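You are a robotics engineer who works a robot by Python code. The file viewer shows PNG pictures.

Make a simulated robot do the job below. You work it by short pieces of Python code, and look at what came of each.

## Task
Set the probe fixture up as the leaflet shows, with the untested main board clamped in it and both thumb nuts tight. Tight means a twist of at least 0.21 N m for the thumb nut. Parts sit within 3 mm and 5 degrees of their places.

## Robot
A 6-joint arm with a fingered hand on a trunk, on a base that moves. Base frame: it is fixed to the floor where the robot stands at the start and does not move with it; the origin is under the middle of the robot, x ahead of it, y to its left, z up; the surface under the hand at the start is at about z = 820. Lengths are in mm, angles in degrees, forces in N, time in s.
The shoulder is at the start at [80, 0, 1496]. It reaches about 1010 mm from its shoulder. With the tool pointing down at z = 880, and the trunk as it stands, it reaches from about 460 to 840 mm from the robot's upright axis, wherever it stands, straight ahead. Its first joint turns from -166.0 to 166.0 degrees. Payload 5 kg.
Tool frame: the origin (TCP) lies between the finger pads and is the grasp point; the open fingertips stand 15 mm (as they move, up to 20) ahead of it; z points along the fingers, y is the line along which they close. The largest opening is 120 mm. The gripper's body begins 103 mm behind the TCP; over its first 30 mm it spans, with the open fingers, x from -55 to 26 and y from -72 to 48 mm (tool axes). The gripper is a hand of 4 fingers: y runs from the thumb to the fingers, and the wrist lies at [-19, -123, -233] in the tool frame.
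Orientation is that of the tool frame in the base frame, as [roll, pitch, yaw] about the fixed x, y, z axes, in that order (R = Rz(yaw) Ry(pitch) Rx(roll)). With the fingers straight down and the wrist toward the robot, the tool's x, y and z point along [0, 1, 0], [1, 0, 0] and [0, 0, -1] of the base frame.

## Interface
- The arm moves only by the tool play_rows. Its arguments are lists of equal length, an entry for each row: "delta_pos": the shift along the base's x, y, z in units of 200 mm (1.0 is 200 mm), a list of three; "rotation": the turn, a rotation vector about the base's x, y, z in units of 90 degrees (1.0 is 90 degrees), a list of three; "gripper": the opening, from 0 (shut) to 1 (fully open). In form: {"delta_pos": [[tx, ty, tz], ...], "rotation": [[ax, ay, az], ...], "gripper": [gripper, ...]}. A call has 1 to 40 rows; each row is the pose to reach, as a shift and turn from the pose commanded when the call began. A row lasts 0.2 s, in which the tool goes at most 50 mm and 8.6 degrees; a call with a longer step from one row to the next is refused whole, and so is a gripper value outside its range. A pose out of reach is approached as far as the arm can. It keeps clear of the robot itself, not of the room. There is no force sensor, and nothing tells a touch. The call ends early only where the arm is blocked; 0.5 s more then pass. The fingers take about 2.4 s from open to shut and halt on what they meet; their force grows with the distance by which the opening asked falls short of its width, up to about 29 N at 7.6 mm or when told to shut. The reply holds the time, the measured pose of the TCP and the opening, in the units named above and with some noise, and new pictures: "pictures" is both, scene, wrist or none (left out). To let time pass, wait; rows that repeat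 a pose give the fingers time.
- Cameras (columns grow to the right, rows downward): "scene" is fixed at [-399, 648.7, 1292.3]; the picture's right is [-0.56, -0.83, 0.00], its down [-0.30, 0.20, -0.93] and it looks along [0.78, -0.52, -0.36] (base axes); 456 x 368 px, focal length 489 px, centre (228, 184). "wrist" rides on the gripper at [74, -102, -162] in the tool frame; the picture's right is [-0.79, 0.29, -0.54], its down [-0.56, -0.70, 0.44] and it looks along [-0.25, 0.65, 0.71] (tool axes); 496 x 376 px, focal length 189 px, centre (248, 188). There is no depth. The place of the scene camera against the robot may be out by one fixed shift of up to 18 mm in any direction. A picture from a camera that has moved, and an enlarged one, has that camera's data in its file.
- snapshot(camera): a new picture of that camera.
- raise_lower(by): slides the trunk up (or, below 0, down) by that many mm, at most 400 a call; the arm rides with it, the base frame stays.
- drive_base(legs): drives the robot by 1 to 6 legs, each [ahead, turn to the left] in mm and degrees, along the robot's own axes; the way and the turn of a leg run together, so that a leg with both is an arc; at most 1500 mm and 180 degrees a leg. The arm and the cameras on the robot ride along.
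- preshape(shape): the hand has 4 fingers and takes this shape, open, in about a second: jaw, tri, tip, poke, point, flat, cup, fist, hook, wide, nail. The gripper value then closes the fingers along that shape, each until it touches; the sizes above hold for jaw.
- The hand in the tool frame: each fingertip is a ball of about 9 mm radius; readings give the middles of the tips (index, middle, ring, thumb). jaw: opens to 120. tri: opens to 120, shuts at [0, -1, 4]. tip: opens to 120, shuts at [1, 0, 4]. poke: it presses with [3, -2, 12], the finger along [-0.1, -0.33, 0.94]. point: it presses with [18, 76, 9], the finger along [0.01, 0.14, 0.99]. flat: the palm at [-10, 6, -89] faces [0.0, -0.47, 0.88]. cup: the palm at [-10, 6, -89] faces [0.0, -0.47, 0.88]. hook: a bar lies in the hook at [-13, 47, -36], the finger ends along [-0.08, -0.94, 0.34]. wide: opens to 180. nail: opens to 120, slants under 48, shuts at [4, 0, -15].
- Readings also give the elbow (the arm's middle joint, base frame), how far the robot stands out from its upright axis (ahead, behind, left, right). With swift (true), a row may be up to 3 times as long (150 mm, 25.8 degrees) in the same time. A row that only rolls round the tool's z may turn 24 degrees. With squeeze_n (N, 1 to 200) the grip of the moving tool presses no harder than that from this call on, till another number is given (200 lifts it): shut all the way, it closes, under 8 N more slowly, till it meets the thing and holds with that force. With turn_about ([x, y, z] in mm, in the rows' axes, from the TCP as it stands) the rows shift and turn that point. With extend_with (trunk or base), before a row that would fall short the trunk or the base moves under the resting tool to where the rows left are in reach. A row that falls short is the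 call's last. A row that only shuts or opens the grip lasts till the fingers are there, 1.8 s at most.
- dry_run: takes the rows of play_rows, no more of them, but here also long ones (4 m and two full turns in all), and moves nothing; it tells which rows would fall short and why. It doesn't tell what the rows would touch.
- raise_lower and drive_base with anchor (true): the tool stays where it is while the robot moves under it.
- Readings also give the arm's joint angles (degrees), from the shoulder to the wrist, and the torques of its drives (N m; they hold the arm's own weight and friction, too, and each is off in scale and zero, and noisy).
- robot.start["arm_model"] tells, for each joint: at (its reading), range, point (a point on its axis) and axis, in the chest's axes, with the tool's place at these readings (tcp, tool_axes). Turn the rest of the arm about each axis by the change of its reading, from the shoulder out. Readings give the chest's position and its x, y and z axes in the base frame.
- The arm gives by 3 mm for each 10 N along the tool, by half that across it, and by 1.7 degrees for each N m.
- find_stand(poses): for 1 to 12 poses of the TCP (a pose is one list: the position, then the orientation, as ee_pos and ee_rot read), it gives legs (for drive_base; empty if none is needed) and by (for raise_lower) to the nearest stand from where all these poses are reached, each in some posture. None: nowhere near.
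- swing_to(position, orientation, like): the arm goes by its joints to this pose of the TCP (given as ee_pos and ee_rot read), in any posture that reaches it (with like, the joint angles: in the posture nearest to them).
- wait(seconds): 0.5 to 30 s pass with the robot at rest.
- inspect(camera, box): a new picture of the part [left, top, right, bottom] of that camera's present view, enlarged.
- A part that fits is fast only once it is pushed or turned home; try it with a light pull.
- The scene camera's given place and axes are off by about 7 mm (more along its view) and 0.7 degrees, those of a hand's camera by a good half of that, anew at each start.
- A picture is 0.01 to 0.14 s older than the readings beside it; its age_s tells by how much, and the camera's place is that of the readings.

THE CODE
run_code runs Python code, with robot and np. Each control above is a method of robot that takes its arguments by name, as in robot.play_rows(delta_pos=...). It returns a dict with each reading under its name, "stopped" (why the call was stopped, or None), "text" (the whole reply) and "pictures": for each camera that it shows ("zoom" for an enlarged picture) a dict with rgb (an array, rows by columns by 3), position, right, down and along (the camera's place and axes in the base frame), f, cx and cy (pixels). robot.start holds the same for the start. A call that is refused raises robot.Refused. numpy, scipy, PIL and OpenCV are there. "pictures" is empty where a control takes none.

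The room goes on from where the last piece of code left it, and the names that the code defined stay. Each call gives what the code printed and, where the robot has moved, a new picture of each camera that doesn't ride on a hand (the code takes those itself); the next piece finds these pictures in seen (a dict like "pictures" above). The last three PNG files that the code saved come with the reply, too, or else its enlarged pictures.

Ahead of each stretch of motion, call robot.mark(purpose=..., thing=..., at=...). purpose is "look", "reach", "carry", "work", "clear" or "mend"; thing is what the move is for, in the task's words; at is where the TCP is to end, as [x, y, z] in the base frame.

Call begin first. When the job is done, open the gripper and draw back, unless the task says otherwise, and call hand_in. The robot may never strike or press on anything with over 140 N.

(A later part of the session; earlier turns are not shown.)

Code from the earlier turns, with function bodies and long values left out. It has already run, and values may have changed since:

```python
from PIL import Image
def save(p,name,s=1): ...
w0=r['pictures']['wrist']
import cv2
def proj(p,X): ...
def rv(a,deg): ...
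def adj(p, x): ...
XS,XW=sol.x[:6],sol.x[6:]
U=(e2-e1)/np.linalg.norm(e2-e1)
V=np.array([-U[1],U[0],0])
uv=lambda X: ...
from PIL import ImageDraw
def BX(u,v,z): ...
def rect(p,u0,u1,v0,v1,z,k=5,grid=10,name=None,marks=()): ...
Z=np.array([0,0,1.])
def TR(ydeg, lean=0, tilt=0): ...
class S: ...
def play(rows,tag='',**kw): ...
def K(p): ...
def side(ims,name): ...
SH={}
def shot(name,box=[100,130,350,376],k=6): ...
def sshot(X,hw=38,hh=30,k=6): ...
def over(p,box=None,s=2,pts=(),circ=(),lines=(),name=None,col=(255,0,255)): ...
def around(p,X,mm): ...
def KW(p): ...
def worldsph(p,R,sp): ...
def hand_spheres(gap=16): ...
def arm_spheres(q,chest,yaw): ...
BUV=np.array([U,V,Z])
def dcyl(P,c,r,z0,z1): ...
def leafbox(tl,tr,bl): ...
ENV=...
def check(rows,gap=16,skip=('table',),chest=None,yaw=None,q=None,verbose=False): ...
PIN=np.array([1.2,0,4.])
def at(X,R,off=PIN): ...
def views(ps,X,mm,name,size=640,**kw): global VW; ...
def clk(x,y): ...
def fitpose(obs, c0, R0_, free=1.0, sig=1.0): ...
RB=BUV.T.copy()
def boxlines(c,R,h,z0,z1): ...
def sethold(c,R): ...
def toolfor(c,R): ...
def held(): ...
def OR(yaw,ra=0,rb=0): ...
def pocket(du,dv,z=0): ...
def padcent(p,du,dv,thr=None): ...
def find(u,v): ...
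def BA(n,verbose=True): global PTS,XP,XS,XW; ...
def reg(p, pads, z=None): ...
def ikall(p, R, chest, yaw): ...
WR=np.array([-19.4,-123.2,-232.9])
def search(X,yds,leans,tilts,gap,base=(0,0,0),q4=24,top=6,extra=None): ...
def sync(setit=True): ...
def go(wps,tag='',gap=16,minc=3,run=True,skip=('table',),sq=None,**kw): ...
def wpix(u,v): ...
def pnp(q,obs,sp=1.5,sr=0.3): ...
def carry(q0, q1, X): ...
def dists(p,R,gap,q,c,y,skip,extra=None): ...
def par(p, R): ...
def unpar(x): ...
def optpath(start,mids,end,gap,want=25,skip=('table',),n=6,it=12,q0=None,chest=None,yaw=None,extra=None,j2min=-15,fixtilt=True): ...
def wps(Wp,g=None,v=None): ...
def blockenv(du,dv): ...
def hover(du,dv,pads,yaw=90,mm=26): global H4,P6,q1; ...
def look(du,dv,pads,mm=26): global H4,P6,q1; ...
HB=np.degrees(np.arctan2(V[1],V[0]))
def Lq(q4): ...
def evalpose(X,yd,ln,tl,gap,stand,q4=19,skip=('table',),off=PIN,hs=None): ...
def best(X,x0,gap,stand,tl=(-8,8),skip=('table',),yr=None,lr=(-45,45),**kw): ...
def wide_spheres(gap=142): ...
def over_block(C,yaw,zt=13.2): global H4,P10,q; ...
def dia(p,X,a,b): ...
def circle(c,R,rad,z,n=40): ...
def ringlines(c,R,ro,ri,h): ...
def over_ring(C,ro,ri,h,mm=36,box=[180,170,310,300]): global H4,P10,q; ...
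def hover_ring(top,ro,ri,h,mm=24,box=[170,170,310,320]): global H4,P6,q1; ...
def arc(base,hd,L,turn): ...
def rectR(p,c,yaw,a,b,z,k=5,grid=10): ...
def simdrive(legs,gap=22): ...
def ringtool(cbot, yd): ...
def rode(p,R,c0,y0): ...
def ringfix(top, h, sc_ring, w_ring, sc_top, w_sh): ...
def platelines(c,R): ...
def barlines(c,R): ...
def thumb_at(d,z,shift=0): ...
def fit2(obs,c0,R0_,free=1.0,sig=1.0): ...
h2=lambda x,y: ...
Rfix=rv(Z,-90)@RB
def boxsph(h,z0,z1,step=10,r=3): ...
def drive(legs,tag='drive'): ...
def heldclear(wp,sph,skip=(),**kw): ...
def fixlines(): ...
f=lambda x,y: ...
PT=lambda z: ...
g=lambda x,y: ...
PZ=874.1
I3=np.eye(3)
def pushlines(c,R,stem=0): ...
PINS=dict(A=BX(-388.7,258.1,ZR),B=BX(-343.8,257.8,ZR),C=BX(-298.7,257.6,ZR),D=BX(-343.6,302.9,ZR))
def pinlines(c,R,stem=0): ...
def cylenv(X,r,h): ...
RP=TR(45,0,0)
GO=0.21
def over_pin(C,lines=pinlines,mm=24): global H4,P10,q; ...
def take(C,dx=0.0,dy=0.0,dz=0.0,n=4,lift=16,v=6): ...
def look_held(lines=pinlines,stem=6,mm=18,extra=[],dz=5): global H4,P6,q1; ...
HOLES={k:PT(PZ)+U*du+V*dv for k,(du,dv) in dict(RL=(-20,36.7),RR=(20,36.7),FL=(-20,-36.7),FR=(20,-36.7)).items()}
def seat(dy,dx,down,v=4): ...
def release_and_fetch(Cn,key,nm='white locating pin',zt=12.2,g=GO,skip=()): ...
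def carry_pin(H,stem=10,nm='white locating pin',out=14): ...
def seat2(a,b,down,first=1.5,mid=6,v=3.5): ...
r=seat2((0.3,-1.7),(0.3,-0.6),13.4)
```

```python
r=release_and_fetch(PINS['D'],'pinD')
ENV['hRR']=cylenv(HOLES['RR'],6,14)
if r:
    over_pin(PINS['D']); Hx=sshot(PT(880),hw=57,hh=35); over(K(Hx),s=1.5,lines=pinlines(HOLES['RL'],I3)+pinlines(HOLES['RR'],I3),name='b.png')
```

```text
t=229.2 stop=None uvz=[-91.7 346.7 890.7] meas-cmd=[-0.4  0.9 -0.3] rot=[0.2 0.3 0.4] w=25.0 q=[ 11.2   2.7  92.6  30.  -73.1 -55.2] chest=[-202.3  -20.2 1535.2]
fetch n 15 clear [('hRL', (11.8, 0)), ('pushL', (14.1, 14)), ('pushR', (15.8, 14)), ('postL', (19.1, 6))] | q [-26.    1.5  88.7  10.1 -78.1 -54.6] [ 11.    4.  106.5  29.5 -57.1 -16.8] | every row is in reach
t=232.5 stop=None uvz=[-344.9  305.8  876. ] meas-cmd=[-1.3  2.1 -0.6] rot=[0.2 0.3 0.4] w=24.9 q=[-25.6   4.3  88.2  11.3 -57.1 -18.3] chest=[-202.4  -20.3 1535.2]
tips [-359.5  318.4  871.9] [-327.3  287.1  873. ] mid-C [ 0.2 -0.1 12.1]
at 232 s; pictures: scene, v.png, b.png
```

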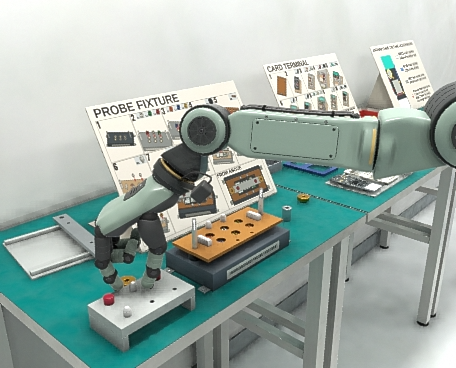

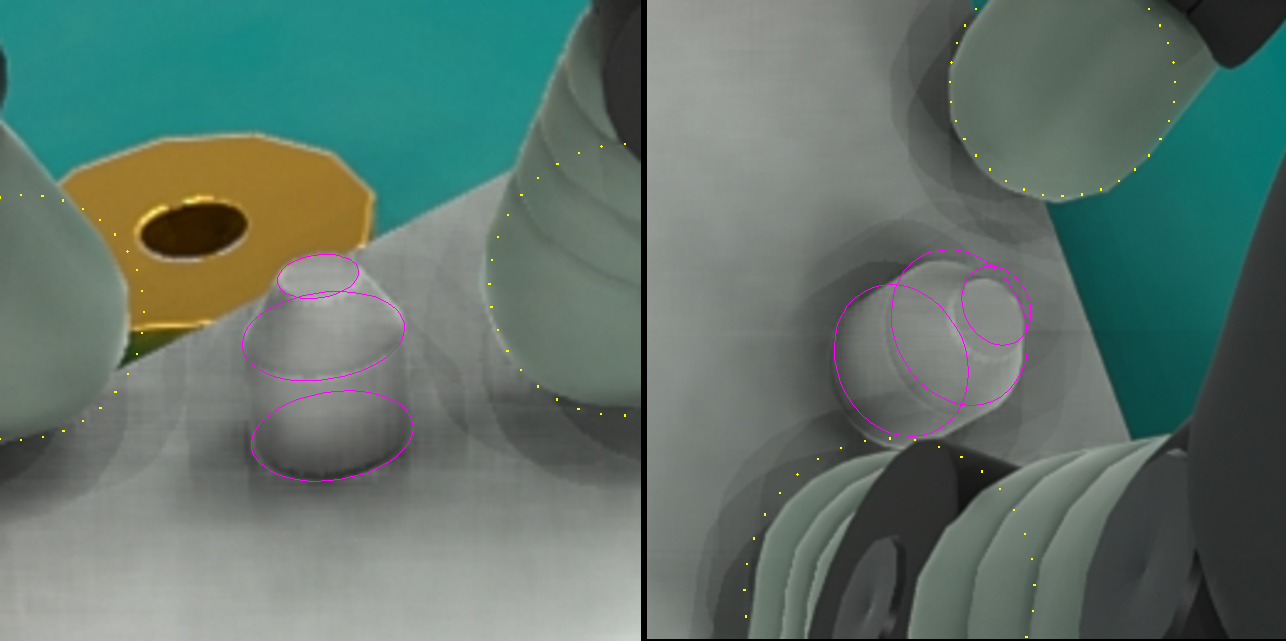

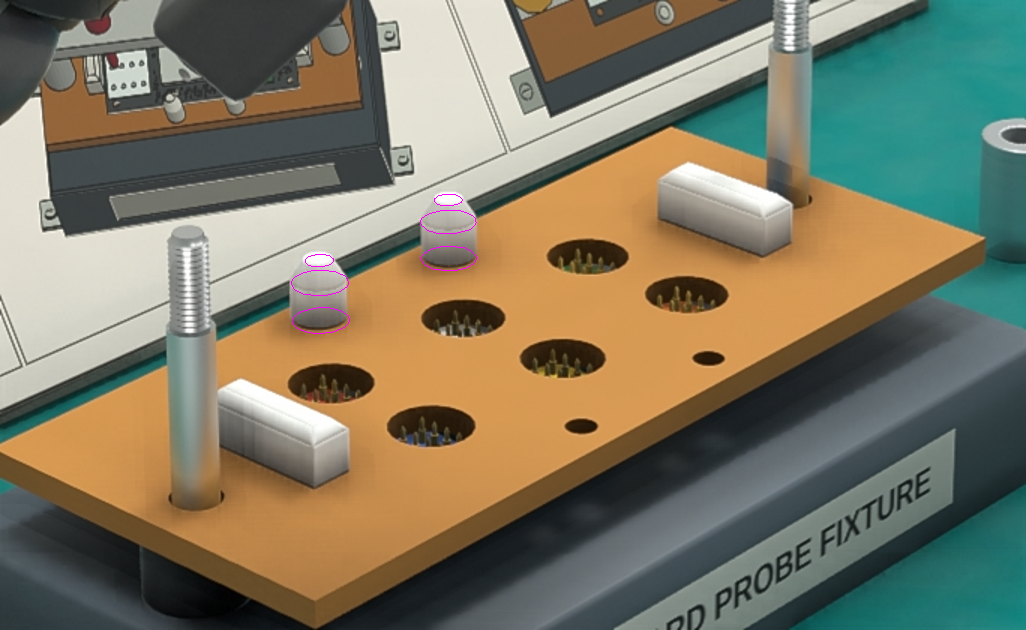

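```python
r=take(PINS['D'],dy=-0.8); ENV.pop('pinD'); S.hc=S.hc+np.array([0,0.0,0.8])
r=carry_pin(HOLES['FR'])
if r: print(r['fingertips']); c,R=look_held(stem=10,extra=[circle(HOLES['FR'],I3,3.3,0)],dz=-1)
```

```text
t=234.2 stop=None uvz=[-342.3  304.   875.6] meas-cmd=[ 0.6  0.9 -1. ] rot=[0.2 0.3 0.4] w=6.7 q=[-25.6   4.1  88.5  11.3 -57.2 -18.3] chest=[-202.4  -20.2 1535.2]
[[1.1, 10.8, 5.3], [-12.2, -4.3, -62.7], [-33.4, -7.5, -72.3], [-0.1, -14.9, 3.5]]
held clear [('base', (22.6, 15)), ('postL', (25.7, 7)), ('table', (29.5, 0)), ('pushL', (30.8, 0))]
carry n 16 clear [('pushL', (15.9, 0)), ('fplate', (16.5, 15)), ('pushR', (17.8, 0)), ('postL', (34.5, 7))] | q [-26.   -8.   89.   10.2 -80.  -54.7] [ 12.6   3.9 116.2  29.7 -57.3 -17. ] | every row is in reach
t=237.8 stop=None uvz=[-91.1 272.9 903.5] meas-cmd=[-0.5  0.7 -1.1] rot=[0.2 0.3 0.4] w=6.7 q=[ 12.8  -7.6 105.7  30.2 -76.4 -55.2] chest=[-202.4  -20.2 1535.2]
[[1.9, 11.3, 4.6], [-12.0, -4.3, -64.7], [-32.8, -6.2, -73.4], [0.0, -13.6, 3.0]]
at 238 s; pictures: scene, v.png
```

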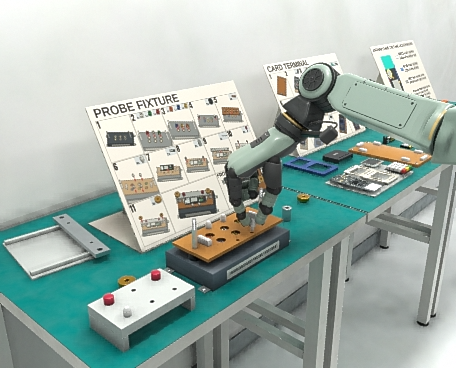

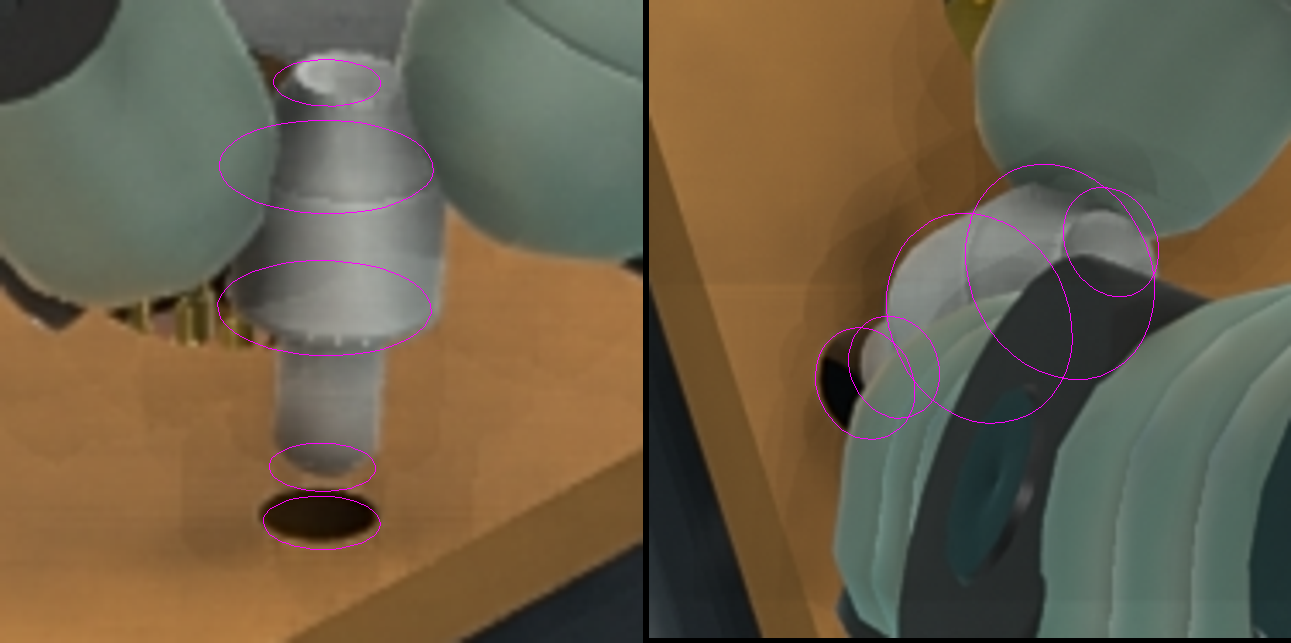

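```python
r=seat2((0,0.45),(0,1.1),13.6)
c,R=look_held(stem=0,extra=[circle(HOLES['FR'],I3,6,0)],dz=5)
```

```text
seat n 5 clear [('base', (22.5, 4)), ('postR', (32.5, 4)), ('hRR', (41.2, 4)), ('hRL', (43.6, 4))] | q [ 12.5  -7.9 103.9  29.8 -75.8 -55.7] [ 12.6  -7.9 106.   30.  -74.  -54.8] | every row is in reach
t=239.1 stop=None uvz=[-91.6 272.9 890.2] meas-cmd=[-0.2 -0.1 -0.8] rot=[0.2 0.3 0.4] w=6.7 q=[ 12.7  -7.5 103.4  30.4 -74.5 -56.2] chest=[-202.4  -20.3 1535.2]
at 239 s; pictures: scene, v.png
```

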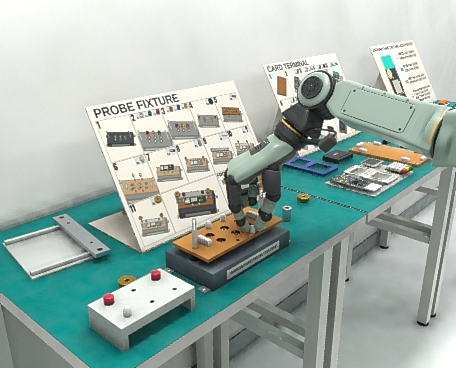

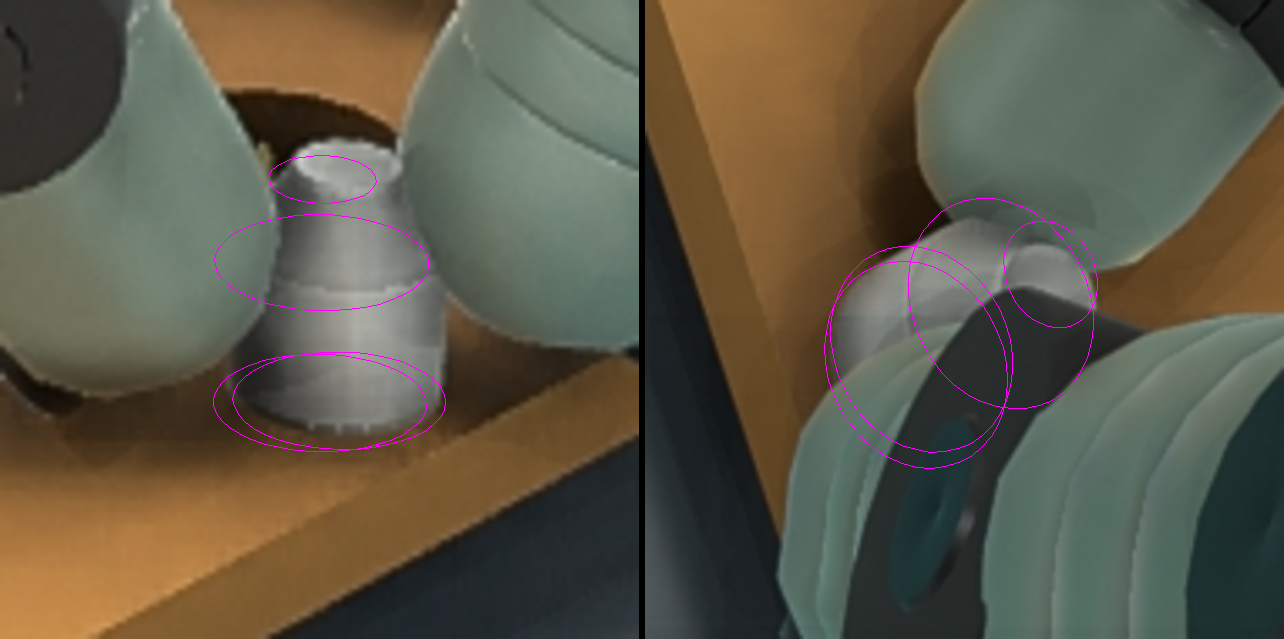

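```python
r=release_and_fetch(PINS['A'],'pinA')
ENV['hFR']=cylenv(HOLES['FR'],6,14)
if r:
    over_pin(PINS['A']); Hx=sshot(PT(880),hw=57,hh=35); over(K(Hx),s=1.5,lines=sum([pinlines(HOLES[k],I3) for k in ('RL','RR','FR')],[]),name='b.png')
```

```text
t=241.3 stop=None uvz=[-91.  273.8 890.1] meas-cmd=[ 0.4  0.8 -0.3] rot=[0.2 0.3 0.4] w=26.6 q=[ 12.7  -7.5 103.2  30.5 -74.3 -56.3] chest=[-202.3  -20.2 1535.2]
fetch n 16 clear [('pushL', (17.7, 15)), ('base', (22.9, 0)), ('postL', (25.4, 5)), ('postR', (32.5, 0))] | q [-34.9  -7.9  90.6   4.  -78.4 -55.7] [ 12.5   2.4 115.4  30.  -56.2  -6.6] | every row is in reach
t=244.8 stop=None uvz=[-390.   258.7  875.6] meas-cmd=[-1.4 -0.2 -1. ] rot=[0.1 0.4 0.4] w=26.5 q=[-34.6   2.6  90.2   5.  -56.2  -7.7] chest=[-202.5  -20.2 1535.2]
tips [-404.   272.9  871.8] [-372.4  243.   873.9] mid-C [ 0.5 -0.2 12.5]
at 245 s; pictures: scene, v.png, b.png
```

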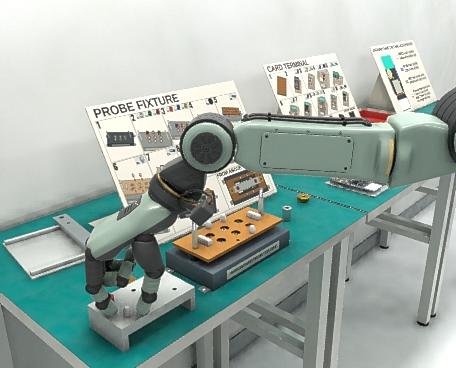

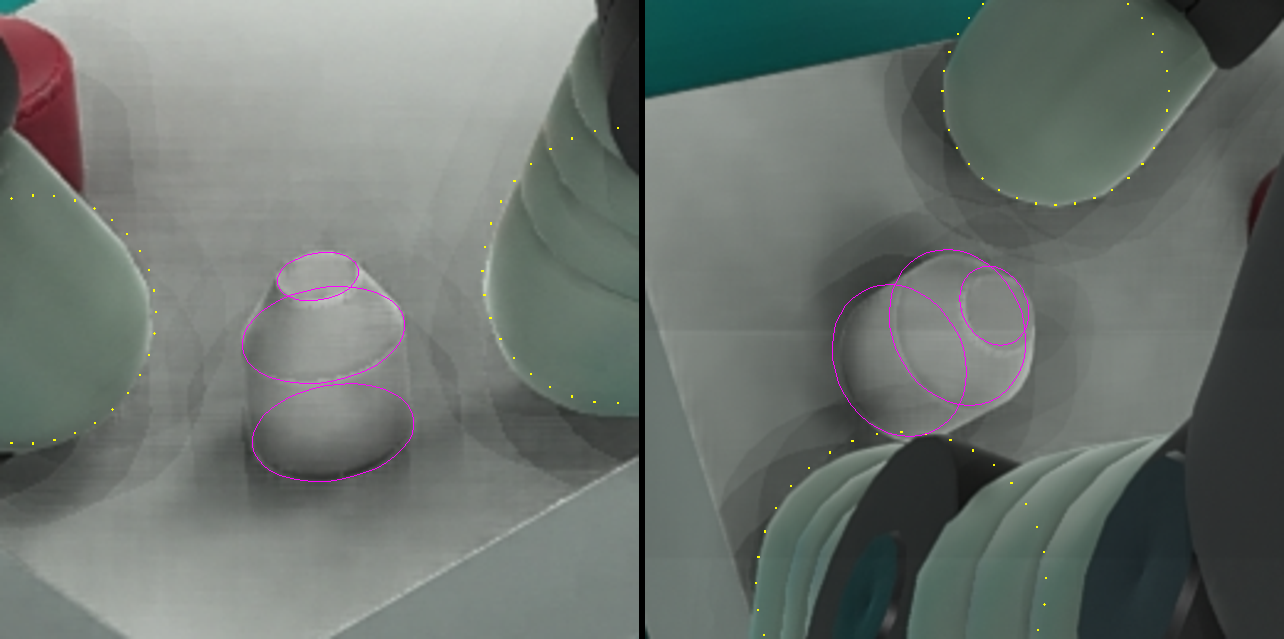

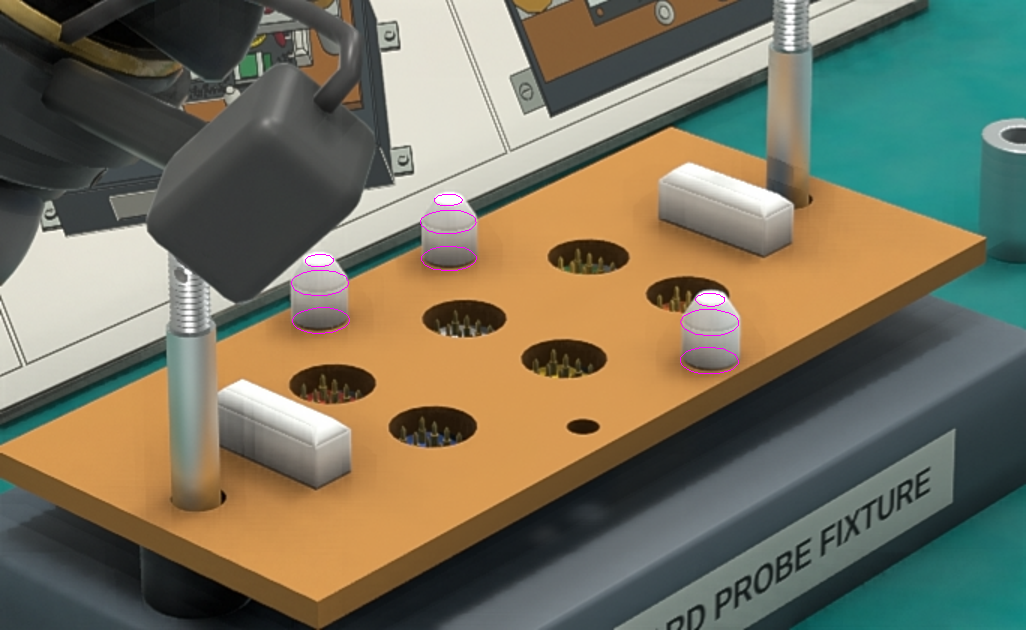

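```python
r=take(PINS['A'],dx=-0.3); ENV.pop('pinA'); S.hc=S.hc+np.array([0,-0.6,0.6])
r=carry_pin(HOLES['FL'])
if r: print(r['fingertips']); c,R=look_held(stem=10,extra=[circle(HOLES['FL'],I3,3.3,0)],dz=-1)
```

```text
t=246.7 stop=None uvz=[-389.6  259.1  874.9] meas-cmd=[-1.2 -0.  -1.7] rot=[0.2 0.3 0.4] w=8.7 q=[-34.4   2.6  90.2   5.1 -56.1  -7.8] chest=[-202.4  -20.2 1535.2]
[[1.7, 12.9, 5.0], [-10.5, -4.4, -64.4], [-32.9, -7.9, -73.2], [0.6, -12.6, 2.9]]
held clear [('base', (22.6, 15)), ('hFR', (28.1, 15)), ('table', (29.6, 0)), ('pushL', (31.5, 0))]
carry n 16 clear [('fplate', (16.3, 15)), ('pushL', (19.0, 0)), ('hFR', (19.5, 15)), ('postL', (28.7, 15))] | q [-34.9  -8.2  90.7   4.  -79.4 -48.2] [  5.4   2.4 116.5  26.9 -56.4  -6.7] | every row is in reach
t=250.2 stop=None uvz=[-130.3  273.7  903.3] meas-cmd=[ 1.1  0.4 -1.1] rot=[0.2 0.3 0.4] w=8.7 q=[  5.8  -7.9 105.9  27.6 -73.1 -48.9] chest=[-202.2  -20.3 1535.2]
[[1.7, 12.9, 5.0], [-10.8, -3.7, -64.1], [-33.3, -7.0, -73.9], [0.6, -12.6, 2.9]]
at 250 s; pictures: scene, v.png
```

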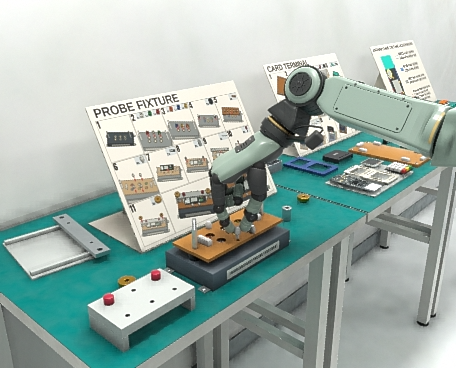

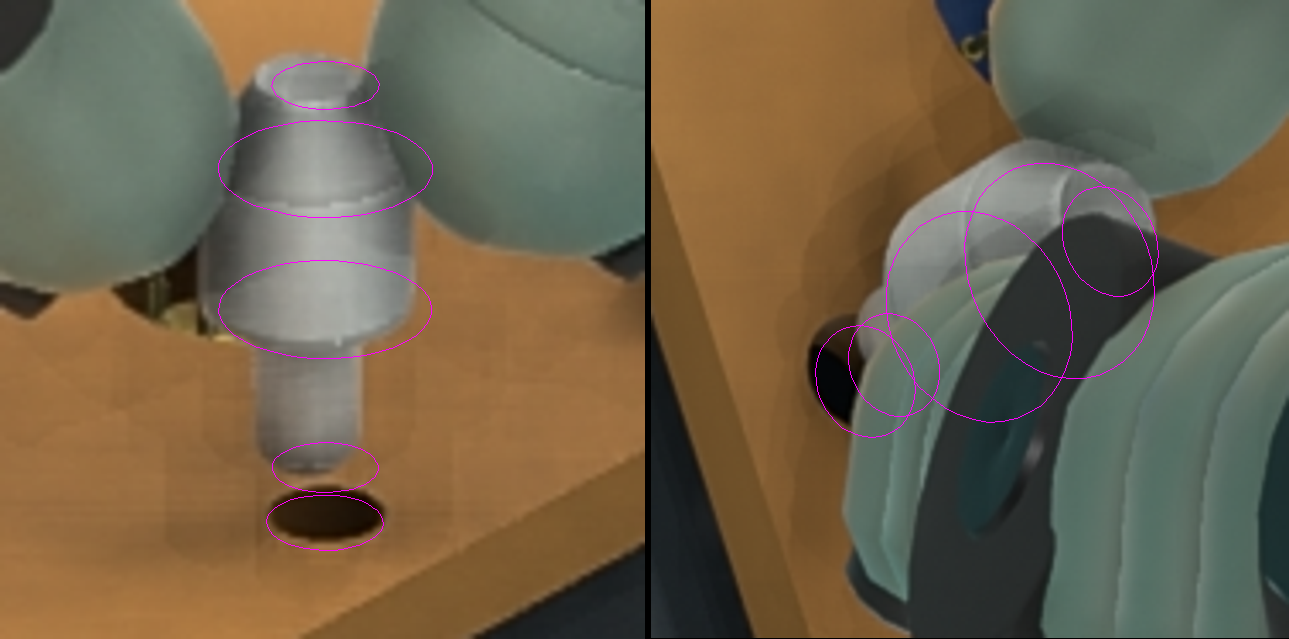

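```python
r=seat2((0.15,-1.0),(0.15,-1.0),13.6)
c,R=look_held(stem=0,extra=[circle(HOLES['FL'],I3,6,0)],dz=5)
```

```text
seat n 6 clear [('hFR', (14.0, 5)), ('base', (22.3, 5)), ('postL', (27.1, 5)), ('hRL', (41.2, 5))] | q [  5.4  -8.4 104.4  27.  -72.5 -49.3] [  5.5  -8.3 106.4  27.3 -70.6 -48.3] | every row is in reach
t=251.9 stop=None uvz=[-131.2  273.4  889.6] meas-cmd=[-0.4  0.9 -1.2] rot=[0.2 0.3 0.4] w=8.7 q=[  5.8  -8.  103.8  27.9 -71.  -50. ] chest=[-202.4  -20.3 1535.2]
at 252 s; pictures: scene, v.png
```

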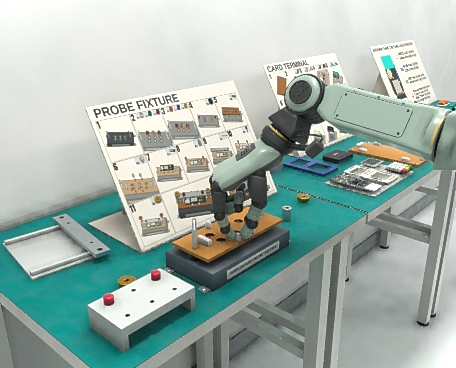

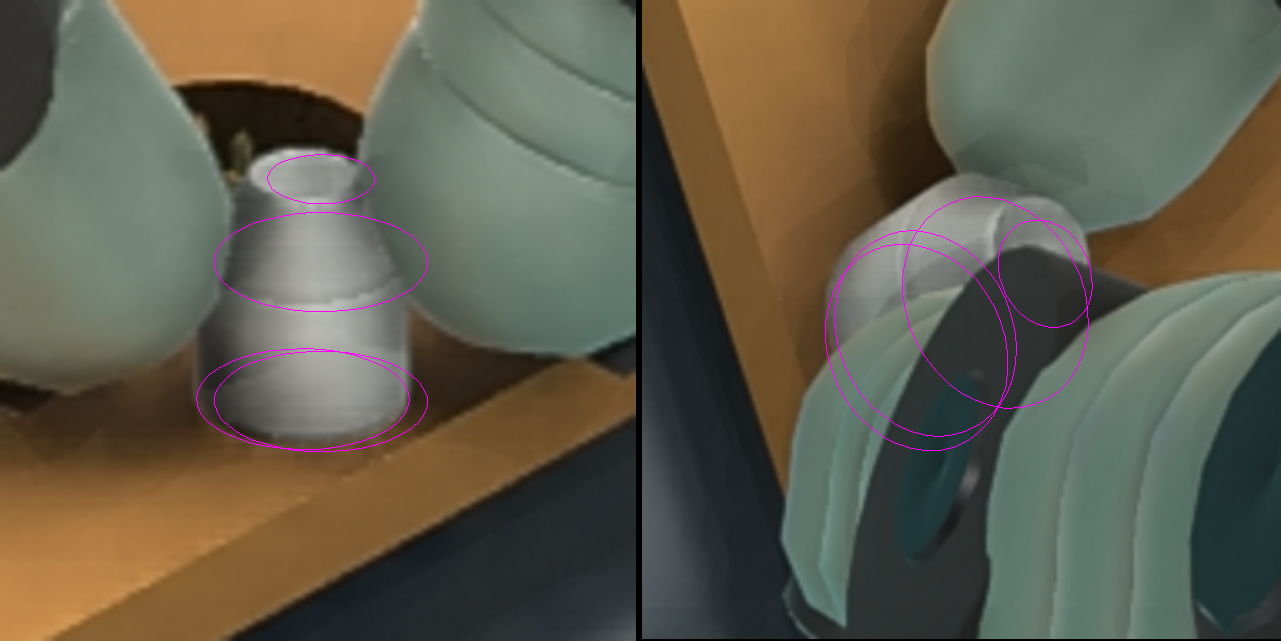

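```python
BC=BX(85.5,692,832.7)
for k,p in SH.items():
    try:
        q_=KW(p); d=(BC-q_['position'])@q_['along']; px=proj(q_,BC); H_,W_=p['rgb'].shape[:2]
        if d>0 and -50<px[0]<W_+50 and -50<px[1]<H_+50: print(k,round(d),px.round(),(W_,H_),uv(q_['position']),round(q_['f']))
    except Exception as e: print(k,e)
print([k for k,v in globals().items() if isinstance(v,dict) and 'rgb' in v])
```

```text
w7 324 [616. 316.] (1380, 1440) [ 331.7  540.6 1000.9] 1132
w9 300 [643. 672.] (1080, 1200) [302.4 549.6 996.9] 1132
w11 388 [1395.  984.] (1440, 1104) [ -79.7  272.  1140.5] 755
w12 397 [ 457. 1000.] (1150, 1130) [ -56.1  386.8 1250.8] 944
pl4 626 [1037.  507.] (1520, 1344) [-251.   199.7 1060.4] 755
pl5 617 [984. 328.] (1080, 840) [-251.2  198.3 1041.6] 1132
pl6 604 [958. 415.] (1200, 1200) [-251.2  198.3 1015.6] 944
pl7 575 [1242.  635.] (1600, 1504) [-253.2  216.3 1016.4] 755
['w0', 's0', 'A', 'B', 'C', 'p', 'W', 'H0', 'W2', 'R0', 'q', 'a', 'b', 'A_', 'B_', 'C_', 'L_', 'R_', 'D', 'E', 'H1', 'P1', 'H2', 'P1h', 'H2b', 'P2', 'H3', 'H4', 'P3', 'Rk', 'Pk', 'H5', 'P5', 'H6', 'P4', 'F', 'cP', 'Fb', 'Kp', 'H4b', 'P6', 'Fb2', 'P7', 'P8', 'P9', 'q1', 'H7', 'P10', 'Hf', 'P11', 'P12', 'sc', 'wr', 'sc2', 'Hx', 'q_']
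at 252 s; pictures: none, as the robot has not moved
```

```python
RBD=rv(Z,4.1)@RB
def boardlines(c,R,stem=0): return boxlines(c,R,(65,30),-1.6,0)
wl=[[BX(-100,756,820.5),BX(260,756,820.5)]]
ims=[]
for k in ('w7','w9'):
    q_=KW(SH[k]); b,h=around(q_,BC,115); ims.append(over(q_,b,900/(2*h),lines=boardlines(BC,RBD)+wl))
side(ims,'a.png')
q_=adj(b_:=robot.snapshot(camera='scene')['pictures']['scene'],XS)
rect(KW(SH['w9']),0,170,640,770,832.7,k=7,name='b.png')
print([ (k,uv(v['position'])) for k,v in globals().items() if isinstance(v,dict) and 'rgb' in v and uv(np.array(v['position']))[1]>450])
```

```text
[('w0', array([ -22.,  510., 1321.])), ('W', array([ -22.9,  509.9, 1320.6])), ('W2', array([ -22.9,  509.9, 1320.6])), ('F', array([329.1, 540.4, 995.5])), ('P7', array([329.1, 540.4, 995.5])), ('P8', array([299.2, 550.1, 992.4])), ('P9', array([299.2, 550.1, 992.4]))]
at 252 s; pictures: a.png, b.png
```

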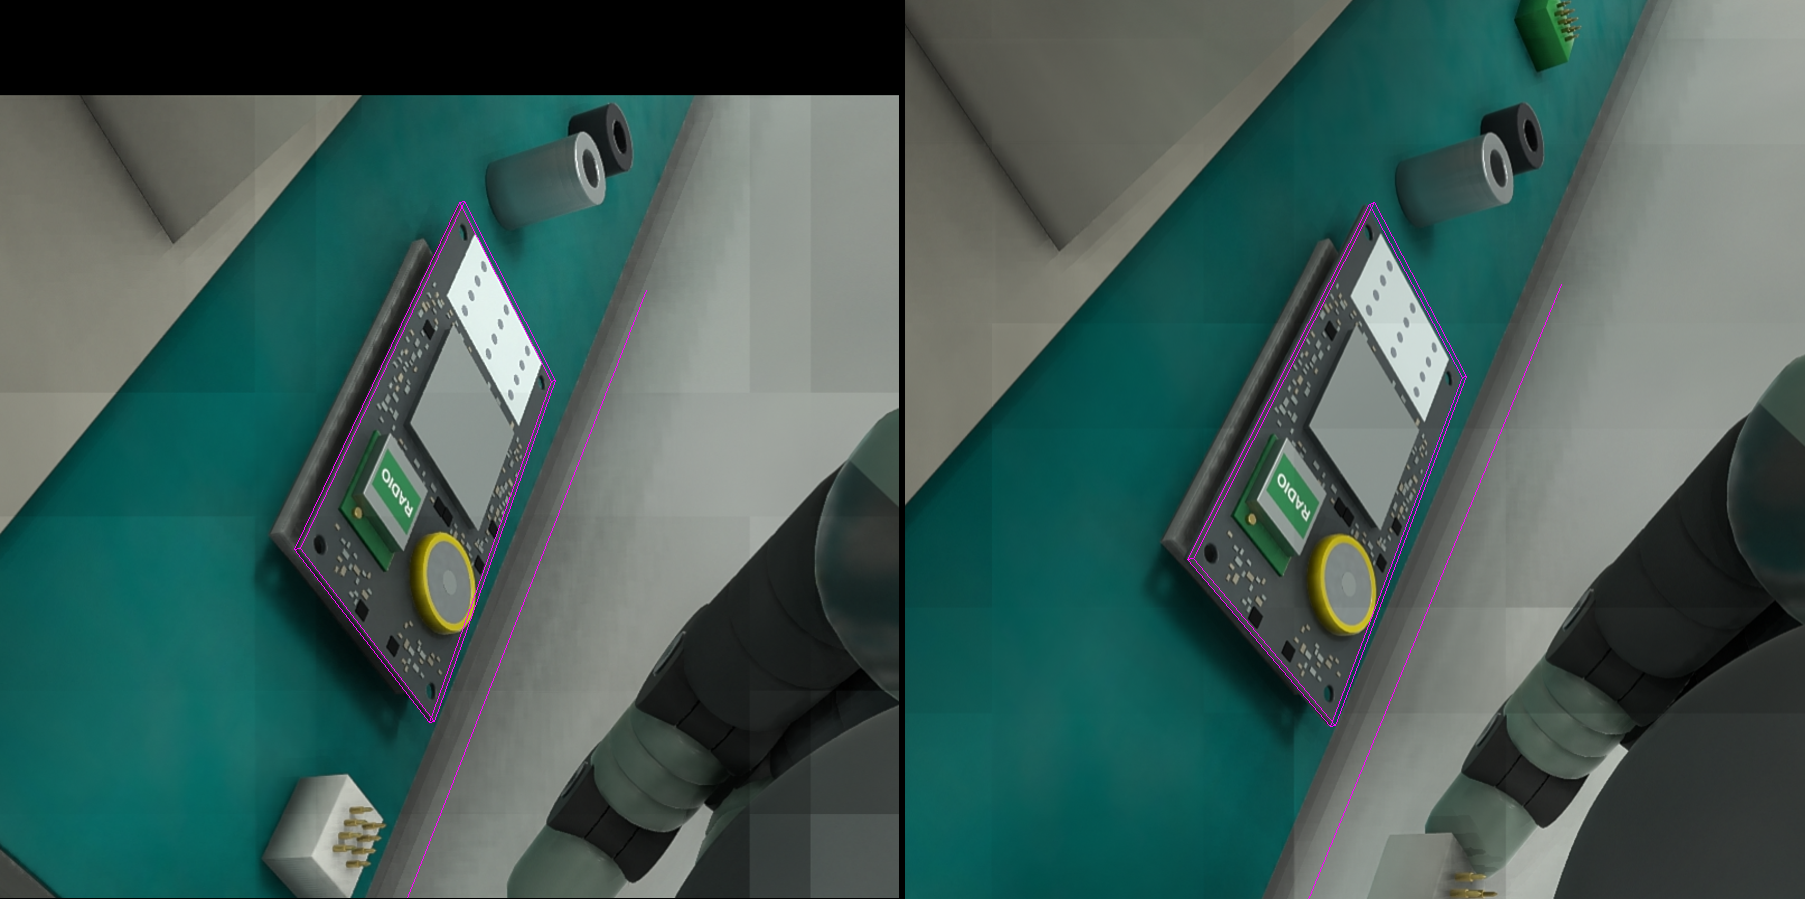

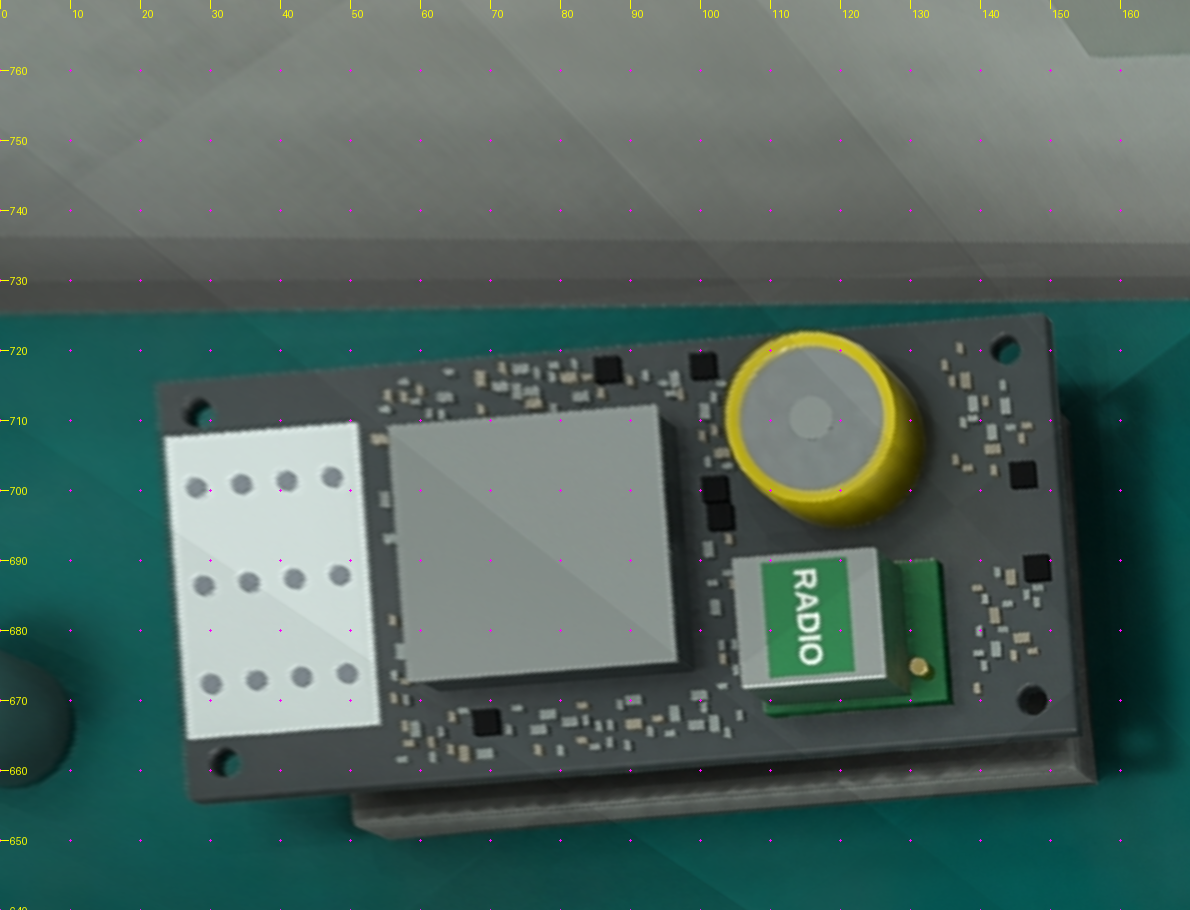

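```python
def tip_spheres(gap):
    hs=hand_spheres(gap).copy(); return hs
BYAW=4.1
def evalT(du,dyaw,ln,tl,stand,q4,gap=62,show=False,dv=0):
    X=BC+RBD@np.array([du,dv,-0.8])
    R=TR(BYAW+dyaw,ln,tl); p=X-R@PIN; w=p+R@WR
    b=BX(stand[0],stand[1],0); hd=HB+stand[2]; sh=b+rv(Z,hd)@np.array([80,0,0.]); r=np.linalg.norm((w-sh)[:2])
    if r>=Lq(q4)-5: return -100-(r-700),None,None,None
    ch=np.array([b[0],b[1],min(1558,w[2]+np.sqrt(Lq(q4)**2-r**2))]); q=ikall(p,R,ch,hd)
    if q is None: return -100,None,None,None
    sp=np.vstack([worldsph(p,R,hand_spheres(gap)),arm_spheres(q,ch,hd)]); P=sp[:,:3]@BUV.T
    d=sorted([(round(float((f(P)-sp[:,3]).min()),1),k) for k,f in ENV.items() if k not in ('table','board')])
    dd=[x for x in d if x[1]!='wall']
    return dd[0][0]-max(0,abs(q[4])-110)-max(0,abs(q[5])-165),q,ch[2],d[:4]
for du in (0,42):
  for dyaw in (0,12):
    for ln in (25,35,42):
      bst=None
      for stand in ((500,20,20),(560,60,30),(400,-40,20),(250,-55,0)):
        for q4 in (19,50,75):
            e=evalT(du,dyaw,ln,0,stand,q4)
            if bst is None or e[0]>bst[0][0]: bst=(e,stand,q4)
      print(du,dyaw,ln,bst[1:],round(bst[0][0],1),bst[0][1],None if bst[0][2] is None else round(bst[0][2]),bst[0][3])
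```

```text
0 0 25 ((400, -40, 20), 50) -11.1 [  3.6  30.1  50.   18.6 -39.3  10.7] 1467 [(-11.1, 'leaf'), (-1.2, 'wall'), (16.1, 'brace'), (17.1, 'foot')]
0 0 35 ((500, 20, 20), 50) 12.9 [ -5.   26.2  50.   24.8 -30.6  16.7] 1481 [(-1.6, 'wall'), (12.9, 'leaf'), (17.1, 'foot'), (17.3, 'brace')]
0 0 42 ((500, 20, 20), 19) 17.1 [ -2.8  36.2  18.9  78.7 -18.6 -35.9] 1526 [(-1.9, 'wall'), (17.1, 'brace'), (17.1, 'foot'), (22.6, 'leaf')]
0 12 25 ((560, 60, 30), 50) 14.2 [ -0.9  28.9  50.   16.5 -37.4  14. ] 1479 [(-12.0, 'wall'), (14.2, 'leaf'), (18.6, 'foot'), (20.9, 'brace')]
0 12 35 ((500, 20, 20), 19) 18.4 [ -1.6  39.8  18.8  60.6 -27.2 -30.4] 1512 [(-15.2, 'wall'), (18.4, 'foot'), (28.5, 'leaf'), (28.6, 'brace')]
0 12 42 ((500, 20, 20), 19) 18.3 [  0.6  39.6  18.8  70.6 -31.9 -36.3] 1494 [(-16.9, 'wall'), (18.3, 'foot'), (31.6, 'brace'), (37.4, 'leaf')]
42 0 25 ((400, -40, 20), 50) 14.2 [  7.8  29.1  50.   22.9 -39.8   4.1] 1477 [(-4.2, 'wall'), (14.2, 'leaf'), (19.0, 'brace'), (21.3, 'foot')]
42 0 35 ((500, 20, 20), 19) 21.3 [ -0.7  35.5  18.9  65.7 -17.1 -29.3] 1552 [(-4.6, 'wall'), (21.3, 'foot'), (21.3, 'leaf'), (32.1, 'brace')]
42 0 42 ((500, 20, 20), 19) 21.2 [  1.6  34.9  18.9  81.2 -21.9 -41.4] 1538 [(-4.9, 'wall'), (21.2, 'foot'), (26.1, 'leaf'), (31.8, 'brace')]
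42 12 25 ((500, 20, 20), 19) 21.5 [ -0.9  38.7  18.9  46.1 -23.4 -24.1] 1546 [(-15.0, 'wall'), (21.5, 'leaf'), (22.8, 'foot'), (23.7, 'brace')]
42 12 35 ((500, 20, 20), 19) 22.5 [  2.6  38.6  18.8  63.5 -29.7 -36.2] 1524 [(-18.2, 'wall'), (22.5, 'foot'), (32.1, 'leaf'), (34.5, 'brace')]
42 12 42 ((500, 20, 20), 19) 22.4 [  4.8  38.6  18.8  71.7 -34.9 -40.3] 1504 [(-19.9, 'wall'), (22.4, 'foot'), (34.5, 'brace'), (35.2, 'tray')]
at 252 s; pictures: none, as the robot has not moved
```

```python
WS=wide_spheres(142)
def evalW(stand,q4,dv=-12,yd=94.1,ln=-2,tl=0,hs=WS):
    X=BC+RBD@np.array([0,dv,-0.8])
    R=TR(yd,ln,tl); p=X-R@np.array([0,0,0.]); w=p+R@WR
    b=BX(stand[0],stand[1],0); hd=HB+stand[2]; sh=b+rv(Z,hd)@np.array([80,0,0.]); r=np.linalg.norm((w-sh)[:2])
    if r>=Lq(q4)-5: return -100-(r-700),None,None,None
    ch=np.array([b[0],b[1],min(1558,w[2]+np.sqrt(Lq(q4)**2-r**2))]); q=ikall(p,R,ch,hd)
    if q is None: return -100,None,None,None
    sp=np.vstack([worldsph(p,R,hs),arm_spheres(q,ch,hd)]); P=sp[:,:3]@BUV.T
    d=sorted([(round(float((f(P)-sp[:,3]).min()),1),k) for k,f in ENV.items() if k not in ('table','board')])
    return d[0][0],q,ch[2],d[:4]
for stand in ((-58,36,0),(-58,36,-20),(-100,100,-25),(-110,130,-25),(250,-55,0),(400,-35,15),(500,20,20),(560,80,30),(600,120,35)):
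    for q4 in (19,45):
        e=evalW(stand,q4); print(stand,q4,e[1],None if e[2] is None else round(e[2]),e[3])
SLA=BX(-25.5,680,843)
for stand in ((500,20,20),(560,80,30),(600,120,35),(-58,36,10),(-40,-63,4)):
    best(SLA,[100,-5,5],32,stand,tl=(-14,14),skip=('table','sleeveA','board'))
```

```text
(-58, 36, 0) 19 [  24.5   50.1   19.4   32.8  -88.2 -125.9] 1452 [(-13.0, 'leaf'), (10.9, 'wall'), (11.6, 'sleeveA'), (31.4, 'foot')]
(-58, 36, 0) 45 [  24.5   42.6   45.1   33.8 -103.4 -115.9] 1391 [(-16.0, 'leaf'), (6.0, 'brace'), (11.6, 'sleeveA'), (13.3, 'wall')]
(-58, 36, -20) 19 [   2.1   49.2   19.4   33.6  -86.1 -124.5] 1462 [(-12.0, 'leaf'), (11.1, 'wall'), (11.6, 'sleeveA'), (31.4, 'foot')]
(-58, 36, -20) 45 [   2.1   41.5   45.1   34.3 -101.1 -114.4] 1403 [(-16.3, 'leaf'), (9.8, 'brace'), (11.6, 'sleeveA'), (13.5, 'wall')]
(-100, 100, -25) 19 [   2.5   43.7   19.4   32.   -84.2 -131.6] 1521 [(1.6, 'leaf'), (10.4, 'wall'), (11.6, 'sleeveA'), (31.4, 'foot')]
(-100, 100, -25) 45 [   2.5   35.2   45.1   32.3  -98.8 -122.5] 1471 [(-15.4, 'leaf'), (11.6, 'sleeveA'), (11.6, 'wall'), (14.8, 'brace')]
(-110, 130, -25) 19 [   4.7   41.1   19.4   31.3  -83.  -134.7] 1548 [(8.2, 'leaf'), (10.2, 'wall'), (11.6, 'sleeveA'), (31.4, 'foot')]
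(-110, 130, -25) 45 [   4.7   32.3   45.1   31.3  -97.5 -126. ] 1501 [(-16.0, 'leaf'), (11.0, 'wall'), (11.6, 'sleeveA'), (22.5, 'brace')]
(250, -55, 0) 19 [  -3.6   55.8   19.1   38.2  -76.8 -100.9] 1388 [(-12.3, 'leaf'), (11.6, 'sleeveA'), (17.8, 'wall'), (31.4, 'foot')]
(250, -55, 0) 45 [ -3.6  49.5  45.1  37.1 -92.4 -88.9] 1312 [(-12.8, 'leaf'), (11.6, 'sleeveA'), (17.6, 'wall'), (31.4, 'foot')]
(400, -35, 15) 19 [  0.4  56.4  19.   38.5 -70.6 -91.8] 1381 [(-2.4, 'leaf'), (11.6, 'sleeveA'), (18.9, 'wall'), (31.4, 'foot')]
(400, -35, 15) 45 [  0.4  50.3  45.   36.  -86.4 -79.6] 1303 [(0.3, 'leaf'), (11.6, 'sleeveA'), (14.5, 'wall'), (31.4, 'foot')]
(500, 20, 20) 19 [ -3.6  53.1  19.   39.  -62.5 -86.8] 1420 [(11.6, 'sleeveA'), (15.1, 'leaf'), (16.8, 'wall'), (31.4, 'foot')]
(500, 20, 20) 45 [ -3.6  46.   45.   34.8 -77.7 -74.7] 1353 [(11.6, 'sleeveA'), (13.7, 'wall'), (17.6, 'leaf'), (31.4, 'foot')]
(560, 80, 30) 19 [  0.5  49.   19.   40.  -55.8 -84.8] 1467 [(11.6, 'sleeveA'), (16.5, 'wall'), (27.4, 'leaf'), (31.4, 'foot')]
(560, 80, 30) 45 [  0.5  41.1  45.   34.4 -70.3 -72.6] 1408 [(11.6, 'sleeveA'), (12.7, 'wall'), (26.3, 'leaf'), (31.4, 'foot')]
(600, 120, 35) 19 [  1.1  47.2  19.   40.3 -51.8 -82.4] 1486 [(11.6, 'sleeveA'), (15.9, 'wall'), (31.4, 'foot'), (34.5, 'leaf')]
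(600, 120, 35) 45 [  1.1  39.   45.   33.8 -66.1 -69.9] 1431 [(11.6, 'sleeveA'), (12.0, 'wall'), (31.4, 'foot'), (32.9, 'leaf')]
(500, 20, 20) [81.1  0.7  1.1] -12.5 [-12.6  60.6  18.8  31.6 -58.4 -60.1] 1349 [(-12.5, 'leaf'), (12.6, 'wall'), (31.4, 'brace')]
(560, 80, 30) [89.3 -8.6 14. ] 1.6 [-13.4  61.4  18.7  12.5 -58.6 -52.1] 1360 [(1.6, 'leaf'), (32.3, 'wall'), (44.4, 'foot')]
(600, 120, 35) [93.2 -9.3 13.2] 4.1 [-12.1  60.6  18.7  13.  -56.9 -53. ] 1369 [(4.1, 'leaf'), (37.4, 'wall'), (42.6, 'foot')]
(-58, 36, 10) [100.5  -5.5   9.2] 21.1 [  22.6   43.2   19.4   29.1  -71.8 -126. ] 1558 [(21.1, 'wall'), (21.2, 'leaf'), (34.1, 'brace')]
(-40, -63, 4) [95.2 -5.8 14. ] 5.7 [  11.1   54.4   19.2   24.6  -74.6 -110.3] 1442 [(5.7, 'leaf'), (32.0, 'wall'), (41.6, 'foot')]
at 252 s; pictures: none, as the robot has not moved
```

```python
sp_=robot.snapshot(camera='scene')['pictures']['scene']; sp_['id']='s'
def floor(p,z=0,u0=-400,u1=1300,v0=-700,v1=600,k=0.5):
    us=np.arange(u0,u1,1/k); vs=np.arange(v1,v0,-1/k); uu,vv=np.meshgrid(us,vs); X=uu[...,None]*U+vv[...,None]*V+np.array([0,0,z])
    px=proj(p,X).astype(np.float32); px[((X-np.array(p['position']))@np.array(p['along']))<0]=-10
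    I=Image.fromarray(cv2.remap(np.asarray(p['rgb']),px[...,0],px[...,1],cv2.INTER_LINEAR)); d=ImageDraw.Draw(I)
    for u in range(u0,u1,200): d.text(((u-u0)*k,2),str(u),fill=(255,255,0))
    for v in range(v0+100,v1,200): d.text((2,(v1-v)*k),str(v),fill=(255,255,0))
    for (u,v) in ((560,80),(-30,-204)): d.ellipse([(u-330-u0)*k,(v1-v-330)*k,(u+330-u0)*k,(v1-v+330)*k],outline=(255,0,255))
    return I
w1=shot('full',[0,0,496,376],k=2)
side([floor(K(sp_)),floor(KW(w1))],'a.png'); side([floor(KW(SH['pl7'])),floor(adj(w0,XW))],'b.png'); save(w1,'c.png')
```

```text
at 252 s; pictures: a.png, b.png, c.png
```

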